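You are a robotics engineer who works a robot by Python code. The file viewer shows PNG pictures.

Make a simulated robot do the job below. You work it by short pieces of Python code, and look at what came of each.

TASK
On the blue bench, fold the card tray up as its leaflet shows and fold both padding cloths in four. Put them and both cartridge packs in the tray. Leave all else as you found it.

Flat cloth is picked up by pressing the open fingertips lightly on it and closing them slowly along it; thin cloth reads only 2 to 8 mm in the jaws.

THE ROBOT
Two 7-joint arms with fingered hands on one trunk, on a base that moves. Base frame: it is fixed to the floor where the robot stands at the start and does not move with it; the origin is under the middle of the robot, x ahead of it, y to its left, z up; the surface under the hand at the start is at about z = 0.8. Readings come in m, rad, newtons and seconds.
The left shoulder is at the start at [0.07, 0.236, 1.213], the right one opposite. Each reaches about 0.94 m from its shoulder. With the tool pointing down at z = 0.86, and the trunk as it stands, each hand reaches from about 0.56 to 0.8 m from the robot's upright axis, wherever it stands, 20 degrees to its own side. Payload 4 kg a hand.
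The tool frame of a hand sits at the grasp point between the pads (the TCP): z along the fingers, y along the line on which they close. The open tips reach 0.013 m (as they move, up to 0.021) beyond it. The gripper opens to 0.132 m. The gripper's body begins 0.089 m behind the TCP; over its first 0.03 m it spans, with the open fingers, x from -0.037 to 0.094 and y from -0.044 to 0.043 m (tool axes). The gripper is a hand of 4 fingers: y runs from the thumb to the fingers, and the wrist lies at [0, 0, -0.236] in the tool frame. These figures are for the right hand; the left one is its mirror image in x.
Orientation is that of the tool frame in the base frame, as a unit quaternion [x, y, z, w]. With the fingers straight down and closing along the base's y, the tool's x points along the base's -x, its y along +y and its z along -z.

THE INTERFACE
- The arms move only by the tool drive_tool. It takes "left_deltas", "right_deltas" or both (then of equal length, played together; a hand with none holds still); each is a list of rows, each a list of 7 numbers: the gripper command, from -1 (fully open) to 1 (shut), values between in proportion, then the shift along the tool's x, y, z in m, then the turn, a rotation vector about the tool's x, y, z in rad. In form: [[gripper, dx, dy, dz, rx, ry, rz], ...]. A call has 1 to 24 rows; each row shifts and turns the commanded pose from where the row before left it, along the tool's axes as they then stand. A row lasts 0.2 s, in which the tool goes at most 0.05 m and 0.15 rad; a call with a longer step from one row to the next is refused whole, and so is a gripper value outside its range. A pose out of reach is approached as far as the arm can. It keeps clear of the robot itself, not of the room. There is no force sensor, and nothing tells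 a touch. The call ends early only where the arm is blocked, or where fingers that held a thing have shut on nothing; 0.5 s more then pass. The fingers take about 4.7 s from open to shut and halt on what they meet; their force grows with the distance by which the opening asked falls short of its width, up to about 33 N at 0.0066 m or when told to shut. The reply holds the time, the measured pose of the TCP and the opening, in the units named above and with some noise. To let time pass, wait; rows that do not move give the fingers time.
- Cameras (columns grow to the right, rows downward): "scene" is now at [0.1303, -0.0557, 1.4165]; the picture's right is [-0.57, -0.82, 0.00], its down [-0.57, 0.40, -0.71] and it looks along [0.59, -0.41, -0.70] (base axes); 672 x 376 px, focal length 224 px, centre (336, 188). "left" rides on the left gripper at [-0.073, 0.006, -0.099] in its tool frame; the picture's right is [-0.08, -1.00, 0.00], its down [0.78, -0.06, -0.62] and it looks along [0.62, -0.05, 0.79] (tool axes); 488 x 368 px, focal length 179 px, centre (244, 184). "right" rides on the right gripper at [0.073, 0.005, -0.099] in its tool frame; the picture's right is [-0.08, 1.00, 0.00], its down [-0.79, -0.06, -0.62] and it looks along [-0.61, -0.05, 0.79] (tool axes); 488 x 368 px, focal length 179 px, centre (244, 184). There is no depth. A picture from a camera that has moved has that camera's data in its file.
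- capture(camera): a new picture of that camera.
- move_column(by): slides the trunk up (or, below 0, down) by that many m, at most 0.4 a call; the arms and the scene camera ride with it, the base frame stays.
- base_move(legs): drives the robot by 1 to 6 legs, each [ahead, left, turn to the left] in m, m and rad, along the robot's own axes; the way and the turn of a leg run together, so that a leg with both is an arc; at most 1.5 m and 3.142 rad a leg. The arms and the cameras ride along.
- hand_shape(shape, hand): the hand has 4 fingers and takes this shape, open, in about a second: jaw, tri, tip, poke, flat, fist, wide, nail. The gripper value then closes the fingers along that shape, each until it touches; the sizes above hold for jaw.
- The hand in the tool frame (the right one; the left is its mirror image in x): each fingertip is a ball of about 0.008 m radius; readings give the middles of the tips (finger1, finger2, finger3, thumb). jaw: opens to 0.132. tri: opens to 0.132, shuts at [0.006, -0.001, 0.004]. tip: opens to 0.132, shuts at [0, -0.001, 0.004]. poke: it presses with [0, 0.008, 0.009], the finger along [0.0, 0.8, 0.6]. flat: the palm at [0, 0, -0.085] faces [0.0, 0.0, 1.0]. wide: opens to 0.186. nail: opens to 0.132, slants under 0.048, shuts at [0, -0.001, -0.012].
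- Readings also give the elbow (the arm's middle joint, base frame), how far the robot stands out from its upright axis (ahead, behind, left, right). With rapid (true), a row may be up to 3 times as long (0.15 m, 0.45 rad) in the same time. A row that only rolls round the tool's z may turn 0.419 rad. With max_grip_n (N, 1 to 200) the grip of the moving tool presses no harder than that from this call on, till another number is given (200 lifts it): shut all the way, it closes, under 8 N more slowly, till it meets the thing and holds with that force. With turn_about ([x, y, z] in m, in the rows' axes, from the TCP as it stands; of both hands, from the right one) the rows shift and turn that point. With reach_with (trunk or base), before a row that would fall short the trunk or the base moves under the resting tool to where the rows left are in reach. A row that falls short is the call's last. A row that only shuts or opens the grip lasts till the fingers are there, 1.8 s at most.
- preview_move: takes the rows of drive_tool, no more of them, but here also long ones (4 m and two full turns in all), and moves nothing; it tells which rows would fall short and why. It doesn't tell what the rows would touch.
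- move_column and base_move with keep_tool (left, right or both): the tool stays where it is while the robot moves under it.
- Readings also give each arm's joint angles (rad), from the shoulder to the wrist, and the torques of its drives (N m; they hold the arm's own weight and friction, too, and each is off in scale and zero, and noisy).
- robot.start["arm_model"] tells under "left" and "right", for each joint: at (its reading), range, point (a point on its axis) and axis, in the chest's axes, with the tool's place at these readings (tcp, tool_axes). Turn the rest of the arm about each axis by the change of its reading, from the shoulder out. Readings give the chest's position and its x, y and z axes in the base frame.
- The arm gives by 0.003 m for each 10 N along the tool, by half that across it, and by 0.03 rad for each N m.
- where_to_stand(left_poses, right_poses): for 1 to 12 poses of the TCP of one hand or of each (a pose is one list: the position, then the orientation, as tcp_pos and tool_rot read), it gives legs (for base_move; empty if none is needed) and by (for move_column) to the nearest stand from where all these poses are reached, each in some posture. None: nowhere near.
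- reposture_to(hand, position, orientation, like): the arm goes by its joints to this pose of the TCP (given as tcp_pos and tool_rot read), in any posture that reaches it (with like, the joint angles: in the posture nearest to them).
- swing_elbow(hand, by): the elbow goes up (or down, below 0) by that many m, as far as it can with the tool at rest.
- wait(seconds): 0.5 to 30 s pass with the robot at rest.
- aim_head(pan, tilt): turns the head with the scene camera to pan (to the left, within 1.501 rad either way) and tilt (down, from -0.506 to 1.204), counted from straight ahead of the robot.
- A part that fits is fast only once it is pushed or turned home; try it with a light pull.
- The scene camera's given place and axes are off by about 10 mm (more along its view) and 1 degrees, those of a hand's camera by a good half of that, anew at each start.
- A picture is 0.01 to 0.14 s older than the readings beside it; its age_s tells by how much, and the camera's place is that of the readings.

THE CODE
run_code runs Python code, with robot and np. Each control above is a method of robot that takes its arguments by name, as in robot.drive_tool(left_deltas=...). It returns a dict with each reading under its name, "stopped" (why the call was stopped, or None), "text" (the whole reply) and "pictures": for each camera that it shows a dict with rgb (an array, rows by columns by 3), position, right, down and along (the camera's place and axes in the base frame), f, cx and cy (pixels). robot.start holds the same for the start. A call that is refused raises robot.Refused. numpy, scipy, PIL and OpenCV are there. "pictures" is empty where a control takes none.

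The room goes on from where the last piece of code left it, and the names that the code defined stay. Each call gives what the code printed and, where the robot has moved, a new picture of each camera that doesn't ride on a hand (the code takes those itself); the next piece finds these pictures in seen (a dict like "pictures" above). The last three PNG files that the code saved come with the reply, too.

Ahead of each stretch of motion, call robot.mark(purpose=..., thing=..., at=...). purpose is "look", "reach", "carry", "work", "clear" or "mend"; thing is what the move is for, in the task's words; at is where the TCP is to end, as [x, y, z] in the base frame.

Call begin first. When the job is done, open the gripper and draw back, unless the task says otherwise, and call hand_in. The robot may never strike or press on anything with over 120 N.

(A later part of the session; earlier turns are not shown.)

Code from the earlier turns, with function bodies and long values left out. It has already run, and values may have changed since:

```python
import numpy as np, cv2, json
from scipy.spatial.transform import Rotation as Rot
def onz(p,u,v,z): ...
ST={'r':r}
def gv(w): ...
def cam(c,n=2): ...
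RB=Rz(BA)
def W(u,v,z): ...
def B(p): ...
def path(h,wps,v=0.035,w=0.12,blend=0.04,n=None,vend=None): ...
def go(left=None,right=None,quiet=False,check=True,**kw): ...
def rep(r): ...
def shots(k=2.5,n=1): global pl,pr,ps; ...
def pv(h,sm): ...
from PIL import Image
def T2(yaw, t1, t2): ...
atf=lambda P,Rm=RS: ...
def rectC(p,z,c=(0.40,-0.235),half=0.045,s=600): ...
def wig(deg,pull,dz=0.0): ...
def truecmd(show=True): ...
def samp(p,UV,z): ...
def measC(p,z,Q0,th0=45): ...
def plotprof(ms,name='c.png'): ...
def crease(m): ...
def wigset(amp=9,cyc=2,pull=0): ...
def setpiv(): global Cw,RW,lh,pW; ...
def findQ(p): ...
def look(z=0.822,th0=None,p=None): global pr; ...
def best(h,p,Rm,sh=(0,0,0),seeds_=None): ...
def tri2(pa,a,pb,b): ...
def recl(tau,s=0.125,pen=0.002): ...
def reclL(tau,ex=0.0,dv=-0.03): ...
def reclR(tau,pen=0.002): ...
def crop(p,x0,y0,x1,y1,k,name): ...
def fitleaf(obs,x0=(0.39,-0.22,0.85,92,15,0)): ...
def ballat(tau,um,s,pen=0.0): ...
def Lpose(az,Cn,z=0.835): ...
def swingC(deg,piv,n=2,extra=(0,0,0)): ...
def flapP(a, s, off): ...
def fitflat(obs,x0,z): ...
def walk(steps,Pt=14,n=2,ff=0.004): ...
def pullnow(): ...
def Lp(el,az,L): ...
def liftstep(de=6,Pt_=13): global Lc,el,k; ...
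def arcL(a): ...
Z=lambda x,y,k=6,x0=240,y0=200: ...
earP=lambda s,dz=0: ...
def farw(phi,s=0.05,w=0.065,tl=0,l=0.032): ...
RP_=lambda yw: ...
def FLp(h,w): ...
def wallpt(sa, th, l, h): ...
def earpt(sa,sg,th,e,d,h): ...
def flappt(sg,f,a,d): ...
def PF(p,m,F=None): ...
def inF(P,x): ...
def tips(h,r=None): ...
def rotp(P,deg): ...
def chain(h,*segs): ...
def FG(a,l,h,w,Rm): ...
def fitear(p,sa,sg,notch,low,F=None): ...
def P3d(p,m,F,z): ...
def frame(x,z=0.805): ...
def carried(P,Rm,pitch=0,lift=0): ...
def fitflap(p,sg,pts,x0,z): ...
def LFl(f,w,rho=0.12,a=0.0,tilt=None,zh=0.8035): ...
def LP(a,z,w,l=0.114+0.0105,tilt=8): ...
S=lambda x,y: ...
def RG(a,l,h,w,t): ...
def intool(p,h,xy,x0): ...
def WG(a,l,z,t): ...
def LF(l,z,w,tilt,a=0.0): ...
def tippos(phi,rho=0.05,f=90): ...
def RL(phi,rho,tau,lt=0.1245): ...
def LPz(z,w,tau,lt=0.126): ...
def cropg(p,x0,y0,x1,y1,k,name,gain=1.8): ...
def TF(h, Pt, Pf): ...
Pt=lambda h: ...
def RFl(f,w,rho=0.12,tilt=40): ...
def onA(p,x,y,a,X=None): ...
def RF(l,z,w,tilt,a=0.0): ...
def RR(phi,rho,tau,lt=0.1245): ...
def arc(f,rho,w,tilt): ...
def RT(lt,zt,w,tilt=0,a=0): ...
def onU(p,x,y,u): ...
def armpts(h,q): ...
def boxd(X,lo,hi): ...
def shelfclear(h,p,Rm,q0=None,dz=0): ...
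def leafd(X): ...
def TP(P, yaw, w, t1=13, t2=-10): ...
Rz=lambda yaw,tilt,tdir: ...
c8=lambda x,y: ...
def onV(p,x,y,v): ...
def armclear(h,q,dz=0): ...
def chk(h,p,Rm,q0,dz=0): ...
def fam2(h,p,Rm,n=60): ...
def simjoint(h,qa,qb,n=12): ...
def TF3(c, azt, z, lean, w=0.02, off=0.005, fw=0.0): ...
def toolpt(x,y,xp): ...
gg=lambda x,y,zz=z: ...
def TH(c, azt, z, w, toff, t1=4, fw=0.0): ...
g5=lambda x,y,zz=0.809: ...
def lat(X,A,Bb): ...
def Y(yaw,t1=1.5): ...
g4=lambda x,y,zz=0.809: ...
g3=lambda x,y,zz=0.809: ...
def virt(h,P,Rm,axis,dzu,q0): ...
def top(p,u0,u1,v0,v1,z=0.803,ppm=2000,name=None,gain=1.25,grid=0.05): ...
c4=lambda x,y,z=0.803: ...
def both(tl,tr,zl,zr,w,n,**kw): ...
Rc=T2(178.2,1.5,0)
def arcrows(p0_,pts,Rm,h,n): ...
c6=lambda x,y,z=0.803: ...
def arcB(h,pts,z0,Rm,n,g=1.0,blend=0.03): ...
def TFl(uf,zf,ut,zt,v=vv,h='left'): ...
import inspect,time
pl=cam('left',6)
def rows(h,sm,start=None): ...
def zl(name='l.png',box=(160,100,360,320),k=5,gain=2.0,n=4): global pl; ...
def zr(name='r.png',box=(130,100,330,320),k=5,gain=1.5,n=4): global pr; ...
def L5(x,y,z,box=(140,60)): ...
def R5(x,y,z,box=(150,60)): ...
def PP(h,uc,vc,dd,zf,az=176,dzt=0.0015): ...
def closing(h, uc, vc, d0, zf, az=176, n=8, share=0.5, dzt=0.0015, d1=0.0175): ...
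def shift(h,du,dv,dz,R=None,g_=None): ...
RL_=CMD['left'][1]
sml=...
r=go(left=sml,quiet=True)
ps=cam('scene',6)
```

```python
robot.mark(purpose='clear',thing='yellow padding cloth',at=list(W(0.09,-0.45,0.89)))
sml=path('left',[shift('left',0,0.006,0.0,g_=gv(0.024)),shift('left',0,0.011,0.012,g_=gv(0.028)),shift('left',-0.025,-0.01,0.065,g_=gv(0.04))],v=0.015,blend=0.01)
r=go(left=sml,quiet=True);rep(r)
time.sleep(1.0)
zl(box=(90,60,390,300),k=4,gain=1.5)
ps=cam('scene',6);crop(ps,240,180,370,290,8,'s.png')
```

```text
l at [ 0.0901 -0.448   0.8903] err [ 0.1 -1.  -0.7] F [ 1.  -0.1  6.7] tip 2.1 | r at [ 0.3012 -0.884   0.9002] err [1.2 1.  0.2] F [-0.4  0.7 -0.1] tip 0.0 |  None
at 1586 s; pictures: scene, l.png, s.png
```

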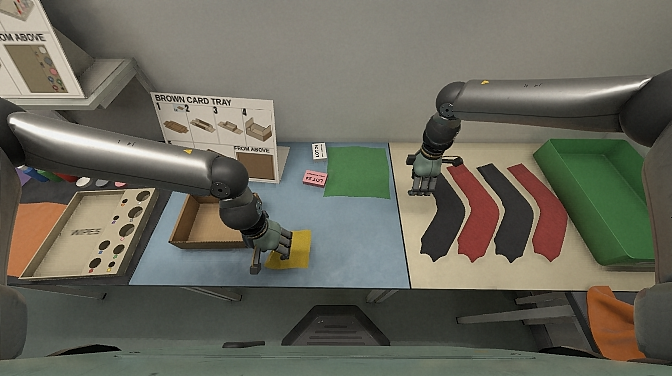

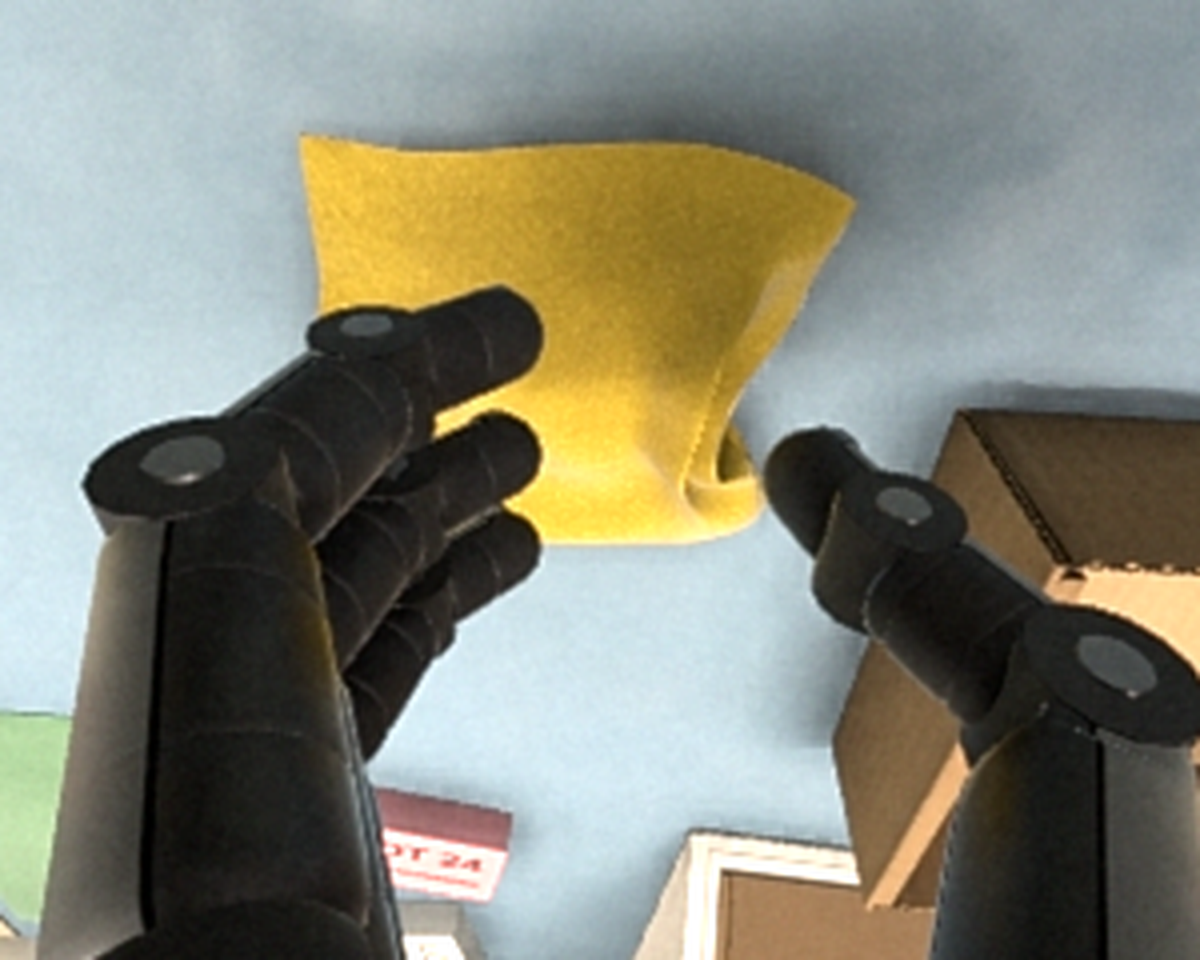

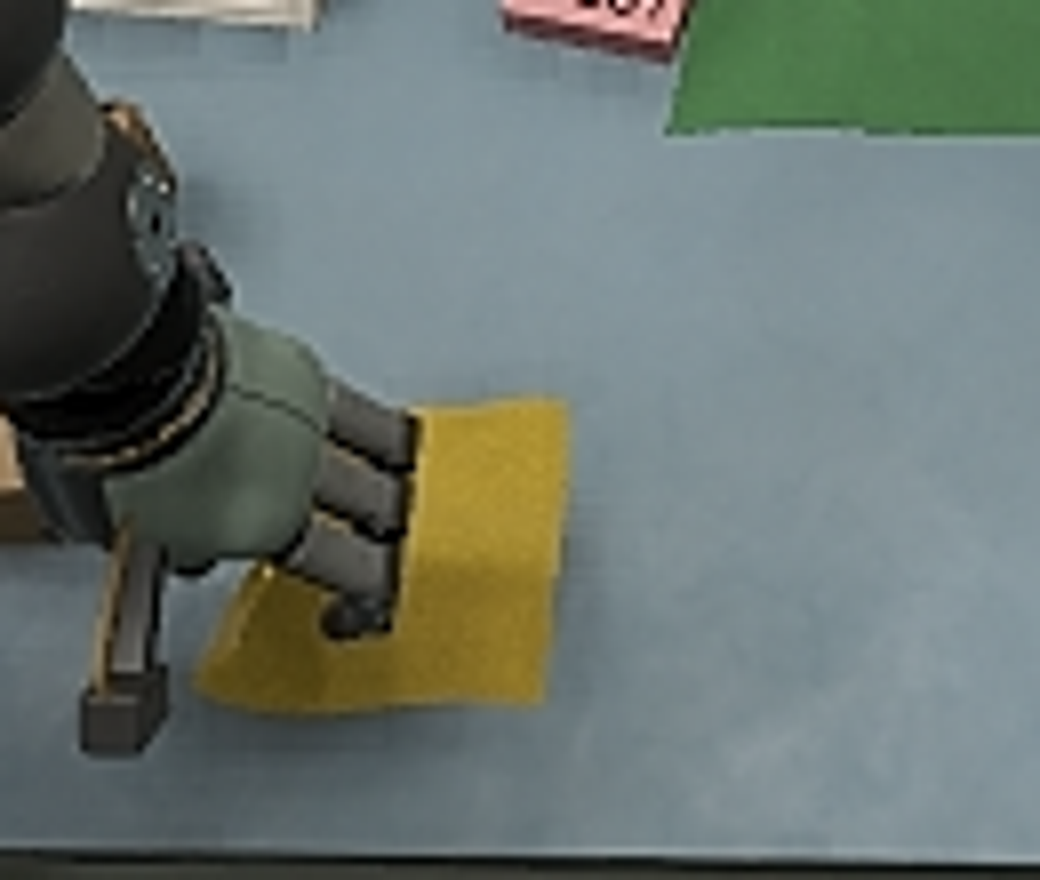

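```python
ps=cam('scene',10);top(ps,0.28,0.6,-0.9,-0.45,0.803,2800,'s.png')
pr=cam('right',6);top(pr,0.28,0.6,-0.9,-0.45,0.801,2800,'t.png')
for dz in (0.07,0.09,0.11):
    for h,v_ in (('left',-0.612),('right',-0.79)):
        print(dz,h,[ 'ok' if pv(h,[(W(u,v_,z+dz),Rc,0)]).startswith('every') else 'NO' for u,z in ((0.435,0.812),(0.44,0.812),(0.45,0.812),(0.42,0.95),(0.3,0.92),(0.2,0.82))])
print(ST['r']['trunk travel left (down, up)'],B(ST['r']['left_elbow']),B(ST['r']['right_elbow']))
```

```text
0.07 left ['NO', 'NO', 'NO', 'ok', 'ok', 'ok']
0.07 right ['ok', 'ok', 'NO', 'ok', 'ok', 'ok']
0.09 left ['NO', 'NO', 'NO', 'ok', 'ok', 'ok']
0.09 right ['ok', 'ok', 'ok', 'ok', 'ok', 'ok']
0.11 left ['NO', 'NO', 'NO', 'ok', 'ok', 'ok']
0.11 right ['ok', 'ok', 'ok', 'ok', 'ok', 'ok']
[-0.826, 0.114] [ 0.0868 -0.1797  1.328 ] [ 0.1093 -1.0437  1.3469]
at 1586 s; pictures: scene, s.png, t.png
```

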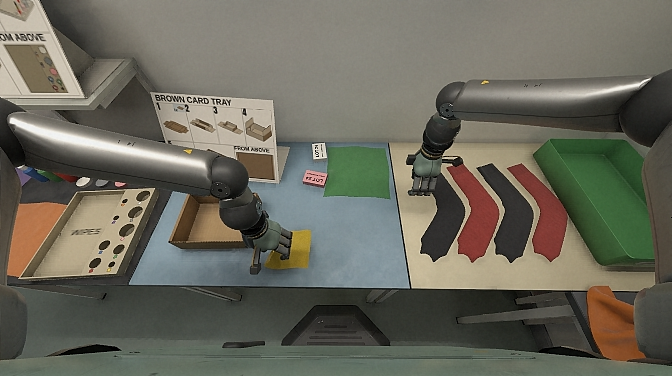

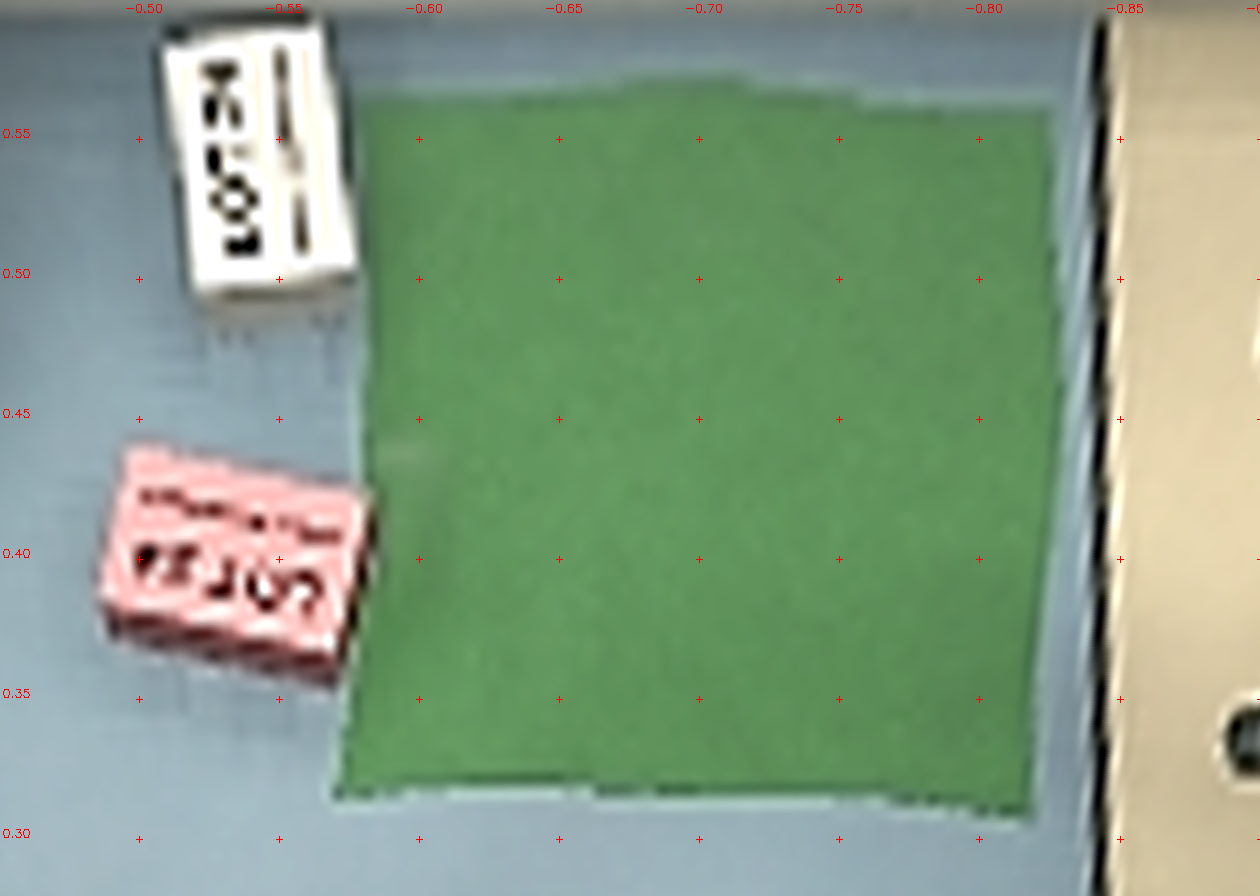

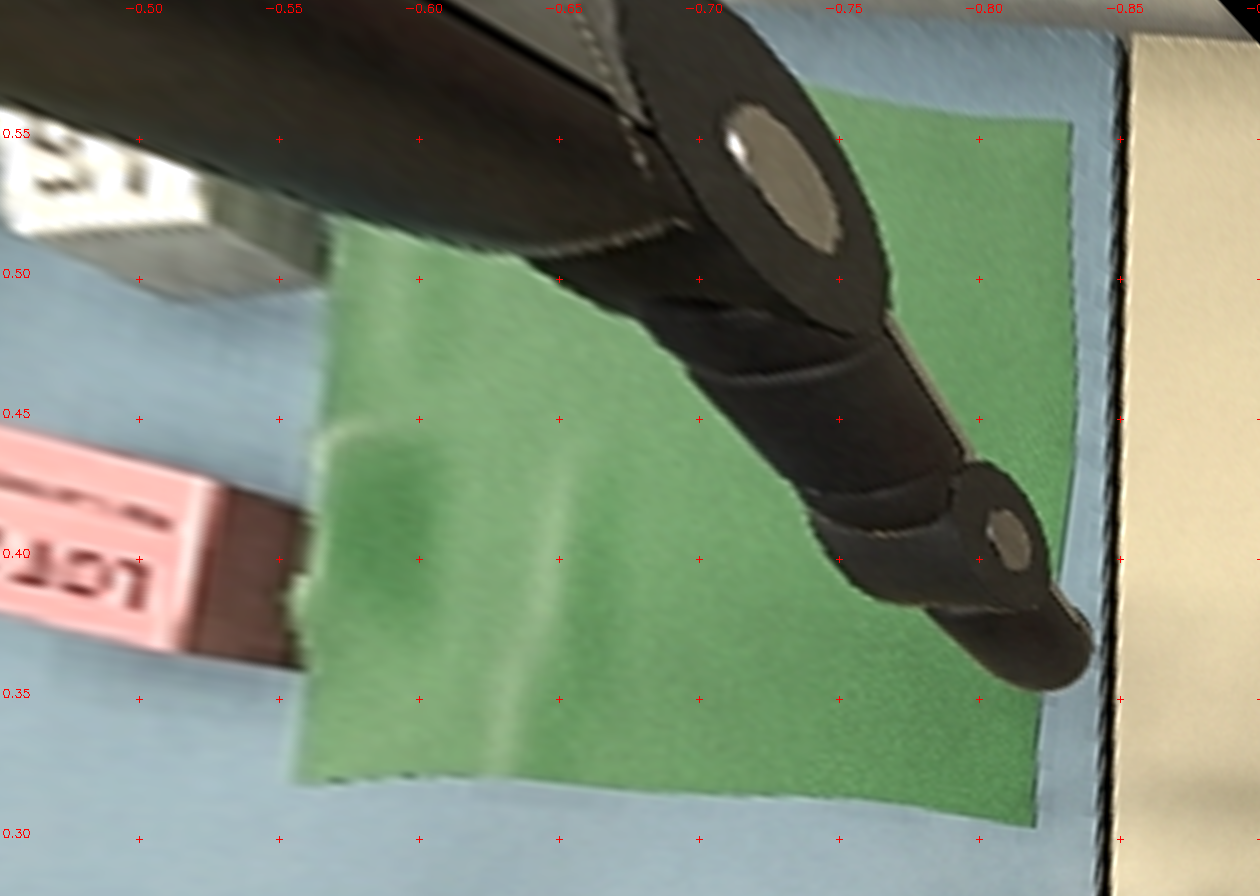

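```python
print(robot.preview_move(left_deltas=rows('left',[(W(0.441,-0.622,0.815+0.11),Rc,0)]))['text'][:600])
for dz in (0.11,0.13,0.15,0.18,0.21,0.25):
    for h,v_ in (('left',-0.622),('right',-0.795)):
        print(dz,h,[ 'ok' if pv(h,[(W(0.3,v_,0.9+dz),Rc,0),(W(u,v_,z+dz),Rc,0)]).startswith('every') else 'NO' for u,z in ((0.43,0.812),(0.441,0.812),(0.455,0.812),(0.42,0.95),(0.3,0.92),(0.2,0.82))])
r=ST['r'];print({k:r[k] for k in r if 'chest' in k or 'base' in k or 'stands' in k})
print(robot.where_to_stand(left_poses=[list(W(0.445,-0.622,0.812))+list(Rot.from_matrix(Rc).as_quat())],right_poses=[list(W(0.44,-0.795,0.81))+list(Rot.from_matrix(Rc).as_quat())])['text'])
```

```text
left hand would fall short: row 1 (row 1: joint 3 at its end (1 is at the shoulder); short by 0.033 m and 0.14 rad; another posture of the arm reaches the last pose; with reach_with the robot looks for a place from which the rows are in reach)
left fingertips at the last pose, as now bent (base frame): [[0.541, -0.452, 0.92], [0.537, -0.474, 0.921], [0.532, -0.497, 0.921], [0.593, -0.485, 0.921]]
0.11 left ['NO', 'NO', 'NO', 'ok', 'ok', 'ok']
0.11 right ['ok', 'ok', 'ok', 'ok', 'ok', 'ok']
0.13 left ['NO', 'NO', 'NO', 'ok', 'ok', 'ok']
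0.13 right ['ok', 'ok', 'ok', 'ok', 'ok', 'ok']
0.15 left ['NO', 'NO', 'NO', 'ok', 'ok', 'ok']
0.15 right ['ok', 'ok', 'ok', 'ok', 'ok', 'ok']
0.18 left ['NO', 'NO', 'NO', 'NO', 'ok', 'ok']
0.18 right ['ok', 'ok', 'ok', 'ok', 'ok', 'ok']
0.21 left ['NO', 'NO', 'NO', 'NO', 'ok', 'ok']
0.21 right ['ok', 'ok', 'ok', 'ok', 'ok', 'ok']
0.25 left ['NO', 'NO', 'NO', 'NO', 'ok', 'ok']
0.25 right ['ok', 'ok', 'ok', 'ok', 'ok', 'ok']
{'stands out': [0.63, 0.29, 0.52, 0.5], 'chest position': [-0.1219, -0.3677, 1.3465], 'chest axes': [[0.9884, -0.1516, -0.0037], [0.1516, 0.9884, 0.0001], [0.0036, -0.0007, 1.0]]}
legs: [[0.3, 0.15, 0.0]]
by: -0.1
at 1586 s; pictures: scene
```

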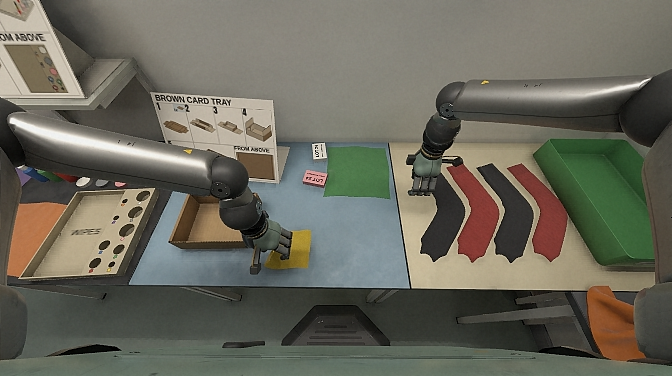

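```python
print([j['range'] for j in robot.start['arm_model']['left']['joints']] if 'joints' in robot.start['arm_model']['left'] else robot.start['arm_model']['left'])
print(np.round(r['left_joint angles'],2),np.round(r['right_joint angles'],2))
for dz in (0.05,0.07,0.09,0.11,0.14):
    out=[]
    for u in (0.40,0.42,0.441):
        sm_=path('left',[(W(0.25,-0.55,0.92+dz),T2(225,0,0),0),(W(u-0.03,-0.62,0.88+dz),Rc,0),(W(u,-0.622,0.815+dz),Rc,0)])
        out.append(pv('left',sm_)[:110])
    print(dz,out)
```

```text
{'at': [2.02703, -0.04241, -1.91724, 1.58284, -1.1877, 0.44296, -1.50727], 'range': [[-1.15192, 2.96706], [-0.40143, 2.56563], [-2.56563, 2.56563], [0.03491, 2.51327], [-1.46608, 1.46608], [-2.00713, 2.00713], [-3.00197, 3.00197]], 'point': [[0.0664, 0.1646, 0.0002], [0.0664, 0.2378, 0.0], [0.1598, 0.2335, 0.0462], [0.3812, 0.1939, 0.1438], [0.4384, -0.0711, 0.0663], [0.4728, -0.0741, -0.0042], [0.4733, -0.0747, -0.0592]], 'axis': [[0.0, -1.0, 0.0019], [-0.4431, 0.0017, 0.8965], [-0.8957, 0.0416, -0.4428], [0.4297, 0.3377, -0.8374], [-0.897, 0.0529, -0.4389], [0.0642, 0.9979, -0.0109], [-0.0107, 0.0116, 0.9999]], 'slides': [False, False, False, False, False, False, False], 'tcp': [0.4753, -0.0768, -0.2405], 'tool_axes': [[-0.9999, 0.0006, -0.0107], [0.0007, 0.9999, -0.0116], [0.0107, -0.0116, -0.9999]]}
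[ 1.56  0.71 -2.12  2.23 -1.07 -0.33  1.42] [ 1.62  0.65 -2.1   1.51 -1.09  0.09 -0.66]
0.05 ['left hand would fall short: row 17, 18 (row 17: joint 3 at its end (1 is at the shoulder); short by 0.003 m an', 'left hand would fall short: row 16, 17, 18 (row 16: joint 3 at its end (1 is at the shoulder); short by 0.009 ', 'left hand would fall short: row 15, 16, 17, 18 (row 15: joint 3 at its end (1 is at the shoulder); short by 0.']
0.07 ['every row is in reach', 'left hand would fall short: row 17, 18 (row 17: joint 3 at its end (1 is at the shoulder); short by 0.024 m an', 'left hand would fall short: row 16, 17, 18 (row 16: joint 3 at its end (1 is at the shoulder); short by 0.032 ']
0.09 ['every row is in reach', 'left hand would fall short: row 17, 18 (row 17: joint 3 at its end (1 is at the shoulder); short by 0.016 m an', 'left hand would fall short: row 16, 17, 18 (row 16: joint 3 at its end (1 is at the shoulder); short by 0.027 ']
0.11 ['every row is in reach', 'left hand would fall short: row 17, 18 (row 17: joint 3 at its end (1 is at the shoulder); short by 0.011 m an', 'left hand would fall short: row 16, 17, 18 (row 16: joint 3 at its end (1 is at the shoulder); short by 0.022 ']
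0.14 ['every row is in reach', 'left hand would fall short: row 19 (row 19: joint 3 at its end (1 is at the shoulder); short by 0.012 m and 0.', 'left hand would fall short: row 17, 18, 19 (row 17: joint 3 at its end (1 is at the shoulder); short by 0.017 ']
at 1586 s; pictures: scene
```

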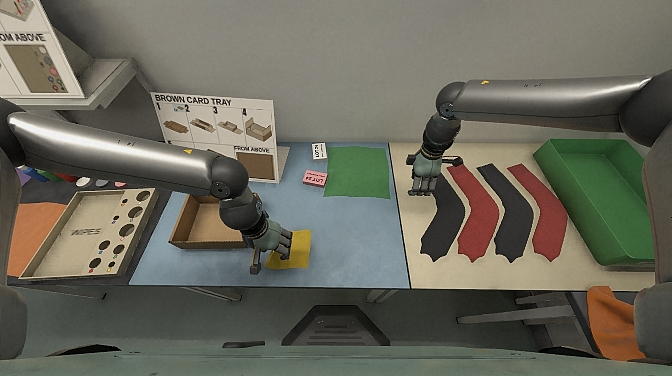

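```python
for dz in (0.0,0.09,0.18):
    print('dz',dz);fam2('left',W(0.441,-0.622,0.815+dz),Rc)
def okpath(h,wps,du=0,dv=0,dz=0):
    # as if the robot were shifted by (du,dv) and lowered by dz
    sm_=path(h,[(p-RB@np.array([du,dv,-dz]),Rm,0) for p,Rm in wps]);t=pv(h,sm_)
    return 'ok' if t.startswith('every') else t[t.find('('):][:75]
for du,dv in ((0,-0.05),(0,-0.08),(0,-0.11),(0.02,-0.05),(0.03,0)):
  for dz in (0.07,0.10,0.13):
    print(du,dv,dz,okpath('left',[(W(0.25,-0.55,0.92),T2(225,0,0)),(W(0.41,-0.62,0.88),Rc),(W(0.443,-0.622,0.815),Rc)],du,dv,dz),okpath('right',[(W(0.41,-0.8,0.88),Rc),(W(0.437,-0.795,0.811),Rc)],du,dv,dz))
```

```text
dz 0.0
dz 0.09
   [ 1.16 -0.34 -0.14  0.18 -0.01 -1.39 -2.81] m 0.07 elbow [ 0.12 -0.5   1.25] j5 [ 0.37 -0.59  1.16] 0.514
dz 0.18
   [ 1.05 -0.32 -0.17  0.65 -0.01 -1.75 -2.81] m 0.08 elbow [ 0.11 -0.5   1.21] j5 [ 0.37 -0.59  1.22] 0.513
   [ 1.06 -0.31 -0.11  0.62 -0.27 -1.74 -2.59] m 0.09 elbow [ 0.11 -0.49  1.21] j5 [ 0.38 -0.58  1.22] 0.505
   [ 1.11 -0.37 -0.24  0.51  0.57 -1.7   2.97] m 0.03 elbow [ 0.11 -0.52  1.23] j5 [ 0.37 -0.63  1.22] 0.534
   [ 1.24 -0.27 -0.08  0.3  -0.74 -1.58 -2.16] m 0.13 elbow [ 0.14 -0.48  1.27] j5 [ 0.41 -0.56  1.23] 0.488
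0 -0.05 0.07 (row 16: joint 3 at its end (1 is at the shoulder); short by 0.008 m and 0. ok
0 -0.05 0.1 (row 17: joint 3 at its end (1 is at the shoulder); short by 0.022 m and 0. ok
0 -0.05 0.13 (row 17: joint 3 at its end (1 is at the shoulder); short by 0.013 m and 0. ok
0 -0.08 0.07 (row 17: joint 3 at its end (1 is at the shoulder); short by 0.019 m and 0. (row 10: joint 3 at its end (1 is at the shoulder); short by 0.013 m and 0.
0 -0.08 0.1 (row 17: joint 3 at its end (1 is at the shoulder); short by 0.01 m and 0.0 ok
0 -0.08 0.13 (row 18: joint 3 at its end (1 is at the shoulder); short by 0.012 m and 0. ok
0 -0.11 0.07 (row 17: joint 3 at its end (1 is at the shoulder); short by 0.009 m and 0. (row 10: joint 3 at its end (1 is at the shoulder); short by 0.016 m and 0.
0 -0.11 0.1 (row 18: joint 3 at its end (1 is at the shoulder); short by 0.011 m and 0. (row 10: joint 3 at its end (1 is at the shoulder); short by 0.004 m and 0.
0 -0.11 0.13 ok ok
0.02 -0.05 0.07 (row 18: joint 3 at its end (1 is at the shoulder); short by 0.013 m and 0. ok
0.02 -0.05 0.1 ok ok
0.02 -0.05 0.13 ok ok
0.03 0 0.07 (row 17: joint 3 at its end (1 is at the shoulder); short by 0.013 m and 0. ok
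0.03 0 0.1 (row 18: joint 3 at its end (1 is at the shoulder); short by 0.013 m and 0. ok
0.03 0 0.13 ok ok
at 1586 s; pictures: scene
```

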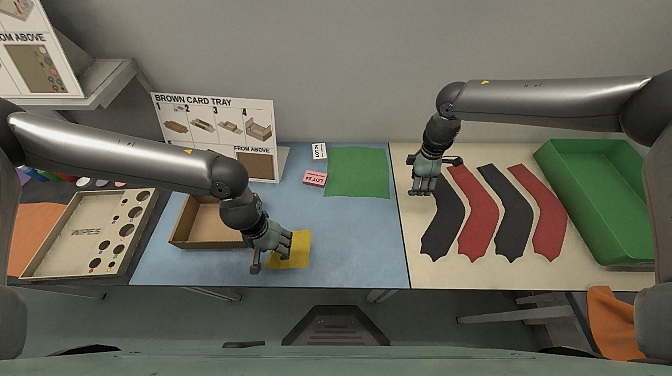

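```python
robot.mark(purpose='reach',thing='green padding cloth',at=list(W(0.36,-0.63,0.817)))
gL=(0.36,-0.630);gR=(0.355,-0.787)
sml=path('left',[(W(0.2,-0.53,0.895),T2(232,0,0),gv(0.044)),PP('left',*gL,0.062,0.86,178),PP('left',*gL,0.062,0.824,178)],v=0.035,w=0.14,blend=0.05)
smr=path('right',[PP('right',*gR,0.062,0.86,178),PP('right',*gR,0.062,0.82,178)],v=0.02,blend=0.04,n=len(sml))
print(pv('left',sml),pv('right',smr),len(sml))
r=go(left=sml,right=smr,quiet=True);rl0=r00=r;rep(r)
shots(n=4)
ps=cam('scene',6);crop(ps,240,190,350,290,9,'s.png')
```

```text
every row is in reach every row is in reach 15
l at [ 0.3593 -0.6318  0.8276] err [-0.1 -1.8 -0.2] F [0. 0. 0.] tip 0.0 | r at [ 0.3561 -0.7862  0.8246] err [1.7 0.7 0.8] F [0. 0. 0.] tip 0.0 |  None
at 1590 s; pictures: scene, r.png, l.png, s.png
```

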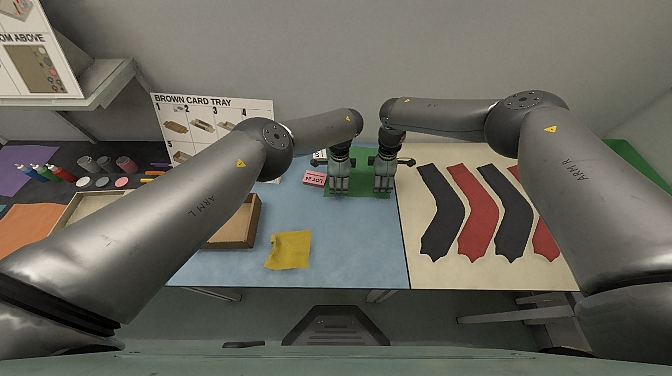

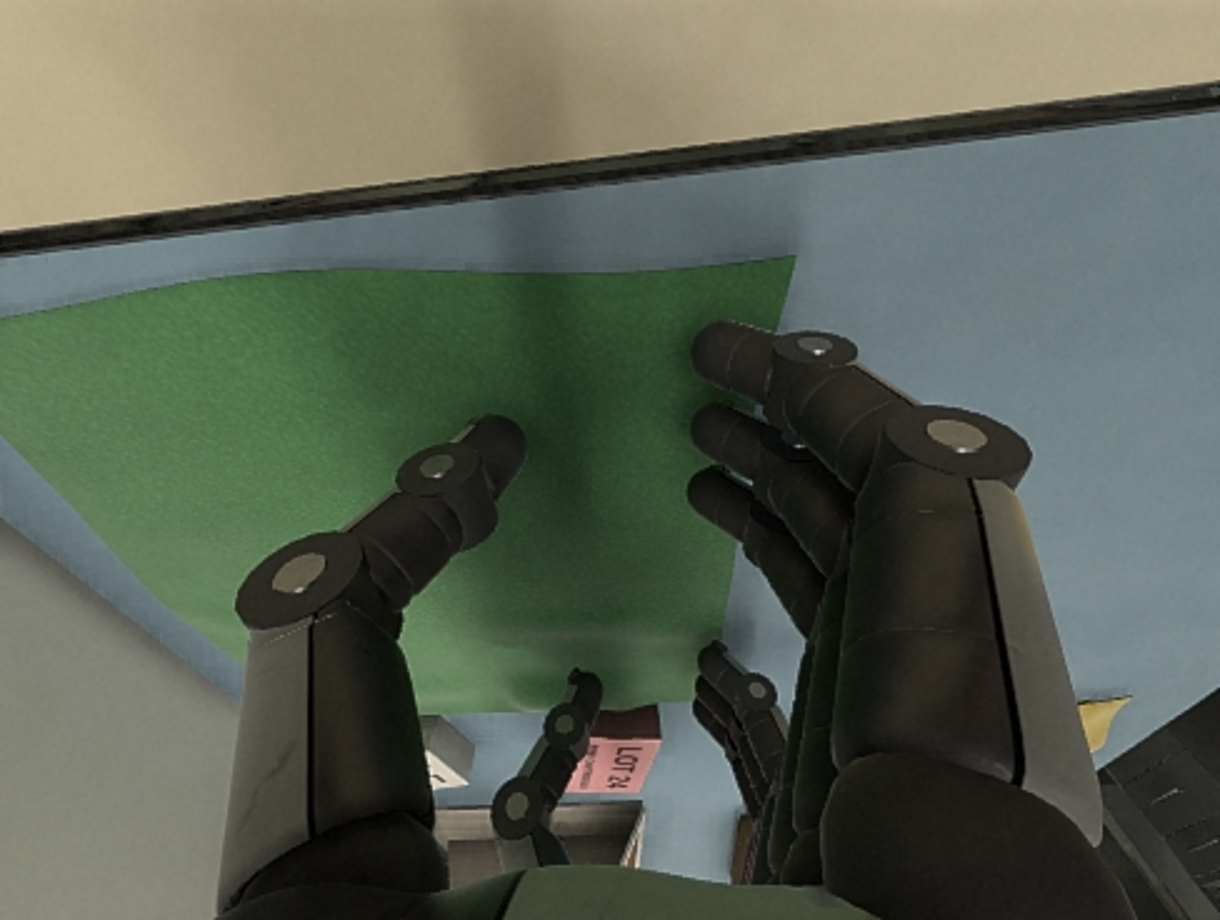

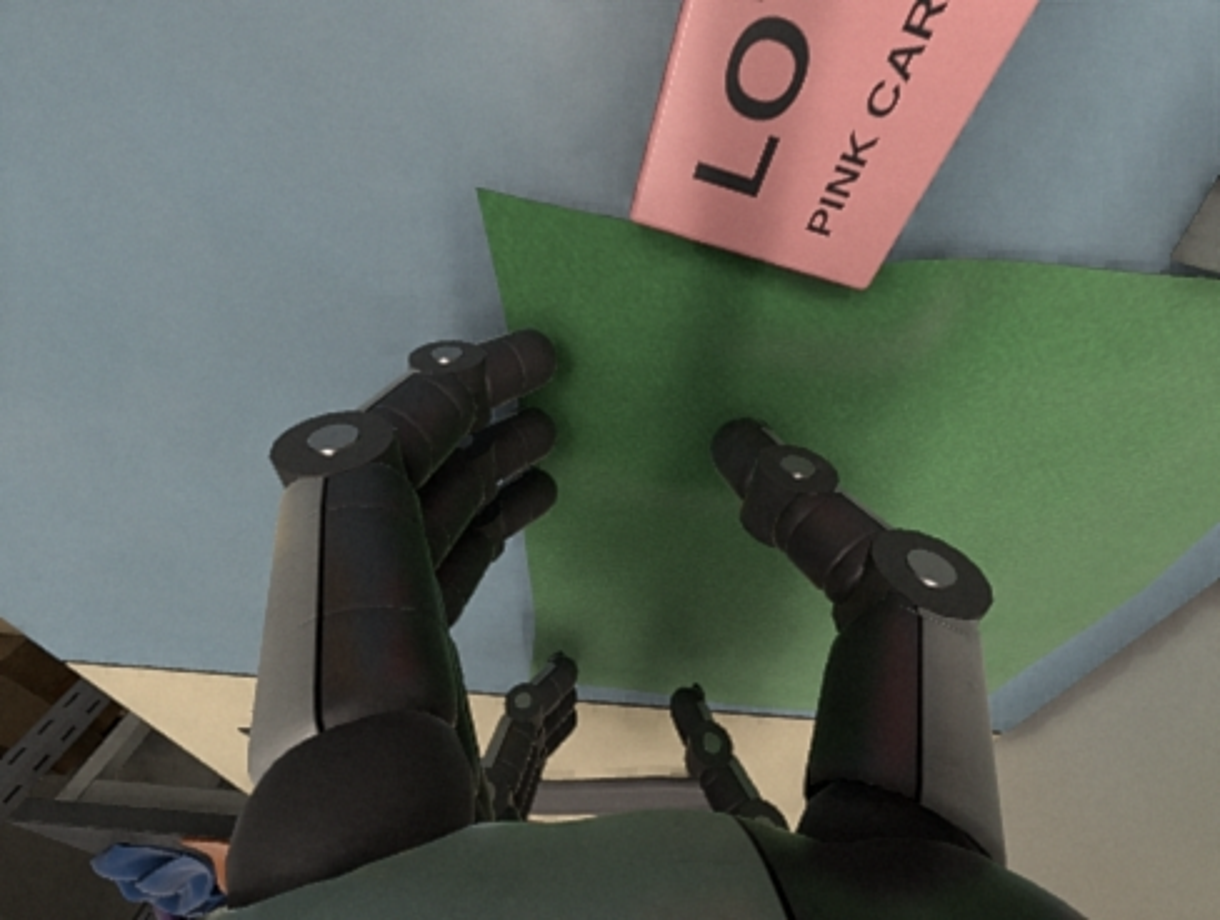

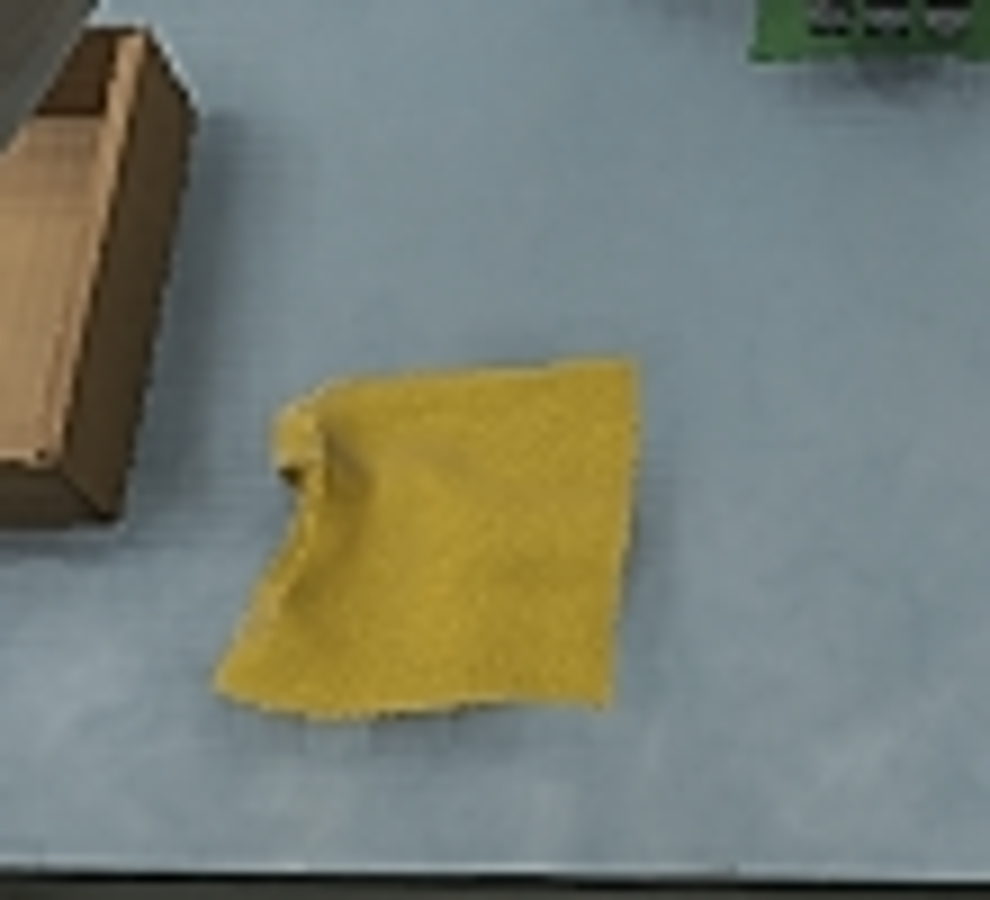

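```python
robot.mark(purpose='work',thing='green padding cloth',at=list(W(0.27,-0.63,0.816)))
gL=(0.363,-0.630);gR=(0.357,-0.787)
r=go(left=[PP('left',*gL,0.062,z,178) for z in (0.818,0.814,0.812,0.812)],right=[PP('right',*gR,0.062,z,178) for z in (0.814,0.810,0.8082,0.8082)],quiet=True);F=rep(r)
for h,r0 in (('left',rl0),('right',r00)): print(np.round((np.array(r[h+'_fingertips'])-np.array(r0[h+'_fingertips']))[:,2]*1000,1),[np.round(B(t)[2],4) for t in tips(h)])
```

```text
l at [ 0.364  -0.6319  0.8182] err [ 1.5 -1.9  2.4] F [-0.1  1.7  5.5] tip 1.8 | r at [ 0.3575 -0.7861  0.8117] err [ 1.1  0.9 -0.3] F [-0.5 -0.1  1.1] tip 0.0 |  None
[ 0.   0.   0.  -1.7] [np.float64(0.8133), np.float64(0.8146), np.float64(0.8142), np.float64(0.8141)]
[0. 0. 0. 0.] [np.float64(0.809), np.float64(0.8065), np.float64(0.8085), np.float64(0.8064)]
at 1591 s; pictures: scene
```

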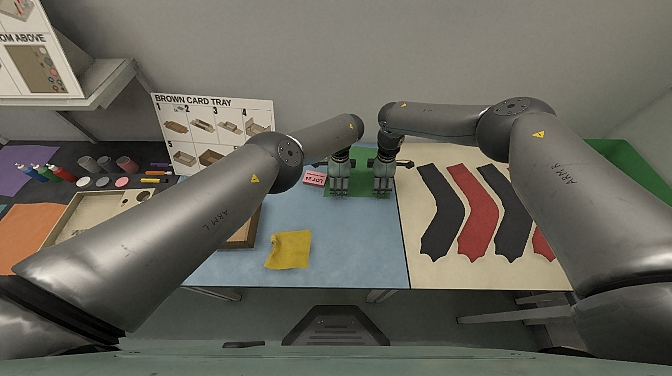

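```python
r=go(right=[PP('right',*gR,0.062,z,178) for z in (0.806,0.805)],quiet=True);F=rep(r)
print(np.round((np.array(r['right_fingertips'])-np.array(r00['right_fingertips']))[:,2]*1000,1),[np.round(B(t)[2],4) for t in tips('right')])
if F['right'][2]>2.5:
    sml=path('left',[PP('left',0.273,-0.632,0.062,0.8118,178)],v=0.014)
    smr=path('right',[PP('right',0.272,-0.788,0.062,0.8058,178)],n=len(sml))
    r=go(left=sml,right=smr,quiet=True);rep(r)
    ps=cam('scene',6);top(ps,0.15,0.6,-0.9,-0.45,0.803,2400,'s.png');shots(n=3)
```

```text
l at [ 0.364  -0.6321  0.8182] err [ 1.6 -2.1  2.4] F [-0.2  1.7  5.7] tip 1.8 | r at [ 0.3577 -0.7862  0.81  ] err [1.3 0.8 1.2] F [-0.  -0.6  3. ] tip 0.0 |  None
[0. 0. 0. 0.] [np.float64(0.8072), np.float64(0.8047), np.float64(0.8067), np.float64(0.8048)]
l at [ 0.2708 -0.6327  0.8175] err [-1.7 -0.8  1.9] F [2.5 0.1 0.8] tip 8.8 | r at [ 0.2738 -0.787   0.8117] err [2.4 1.  2.1] F [ 2.6 -0.2  6. ] tip 1.0 |  None
at 1594 s; pictures: scene, s.png, r.png, l.png
```

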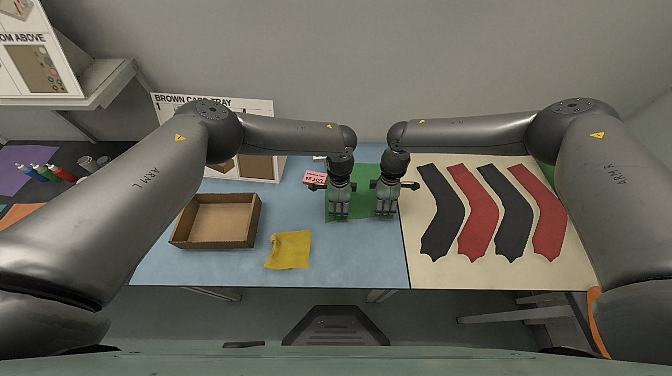

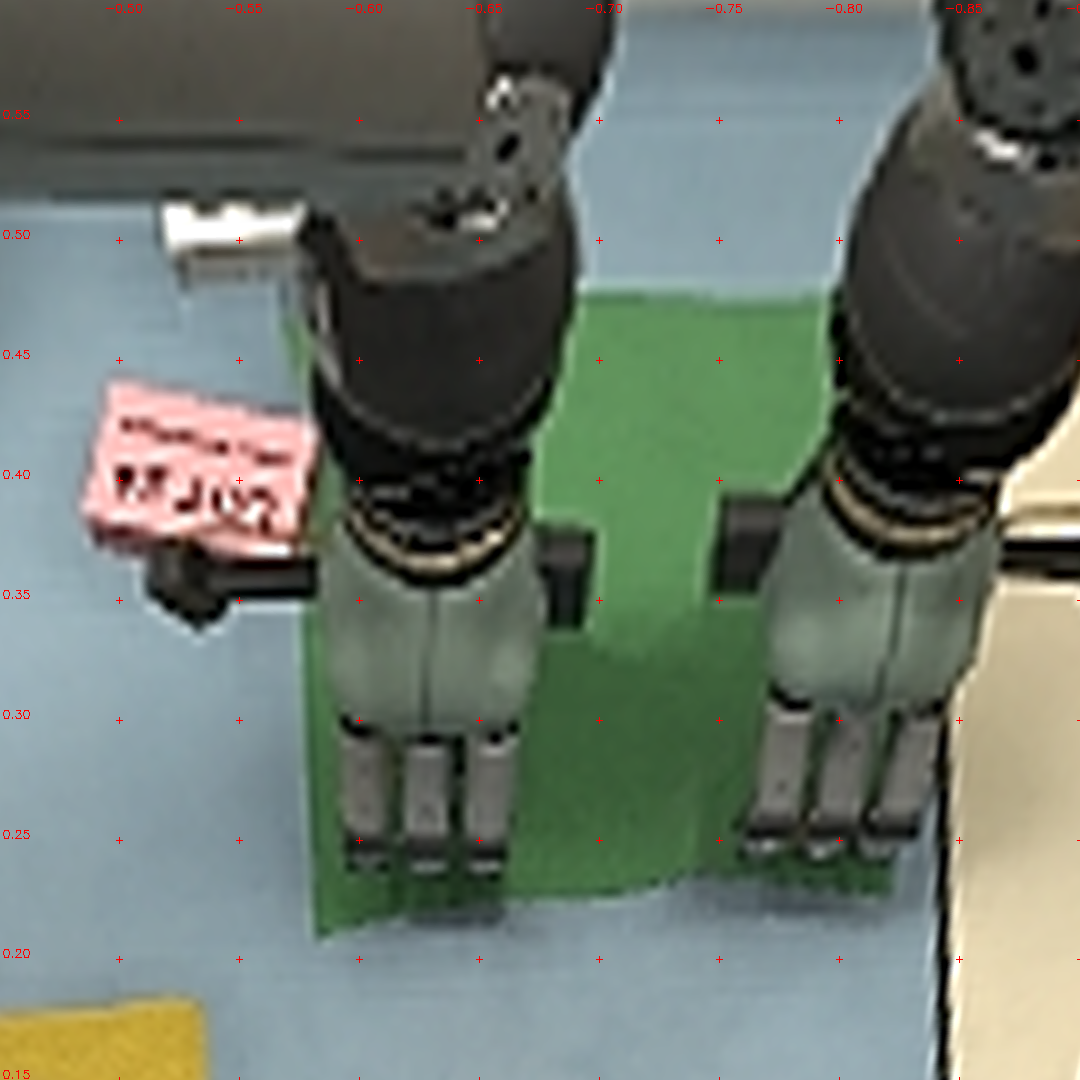

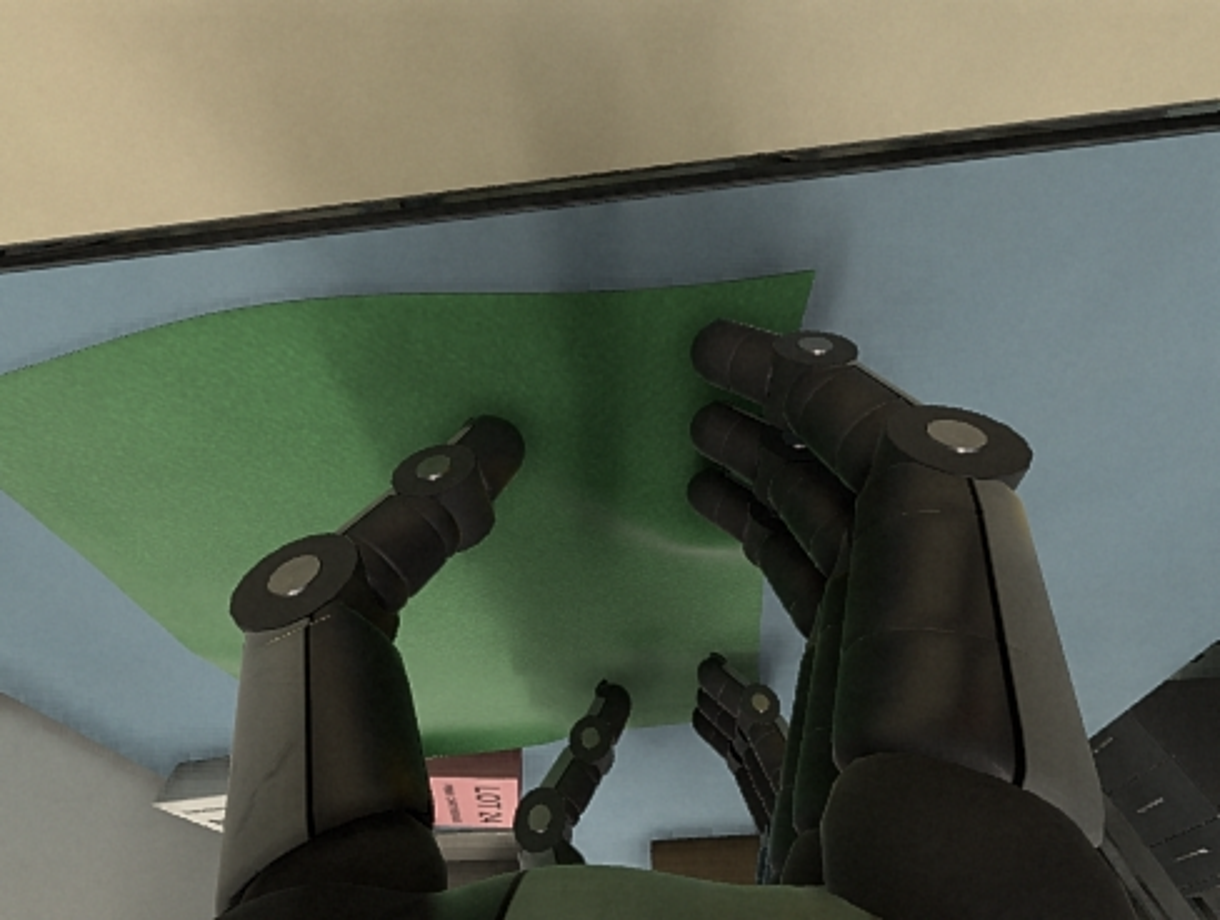

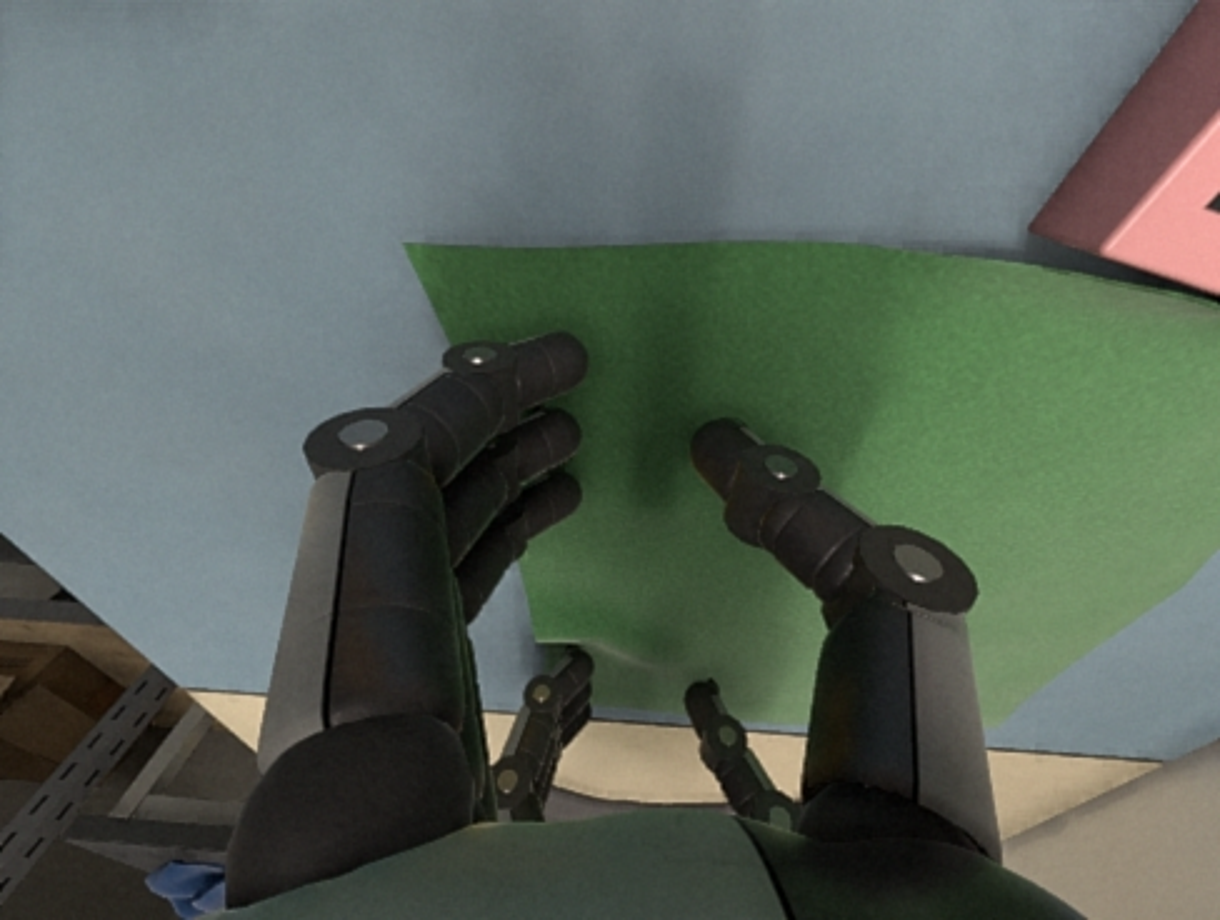

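```python
print(r['left_gripper_width'],r['right_gripper_width'])
robot.mark(purpose='reach',thing='green padding cloth',at=list(W(0.348,-0.622,0.83)))
sml=path('left',[PP('left',0.277,-0.631,0.060,0.829,178),PP('left',0.335,-0.625,0.060,0.835,178),PP('left',0.346,-0.623,0.060,0.826,178)],v=0.018,blend=0.02)
smr=path('right',[PP('right',0.276,-0.788,0.060,0.824,178),PP('right',0.335,-0.787,0.060,0.83,178),PP('right',0.346,-0.787,0.060,0.821,178)],v=0.018,blend=0.02,n=len(sml))
r=go(left=sml,right=smr,quiet=True);rl0=r00=r;rep(r);print(r['left_gripper_width'],r['right_gripper_width'])
pl=cam('left',4);pr=cam('right',4)
a_=top(pl,0.18,0.52,-0.87,-0.53,0.805,2000,None,gain=1.5);b_=top(pr,0.18,0.52,-0.87,-0.53,0.798,2000,None,gain=1.3)
Image.fromarray(np.hstack([a_,b_])).save('t.png')
ps=cam('scene',6);top(ps,0.18,0.52,-0.87,-0.53,0.803,2400,'s.png')
```

```text
0.0322 0.045
l at [ 0.3457 -0.6252  0.829 ] err [ 0.3 -2.2 -0.8] F [0. 0. 0.] tip 0.0 | r at [ 0.3476 -0.7862  0.825 ] err [2.2 0.8 0.2] F [0. 0. 0.] tip 0.0 |  None
0.0421 0.0424
at 1597 s; pictures: scene, t.png, s.png
```

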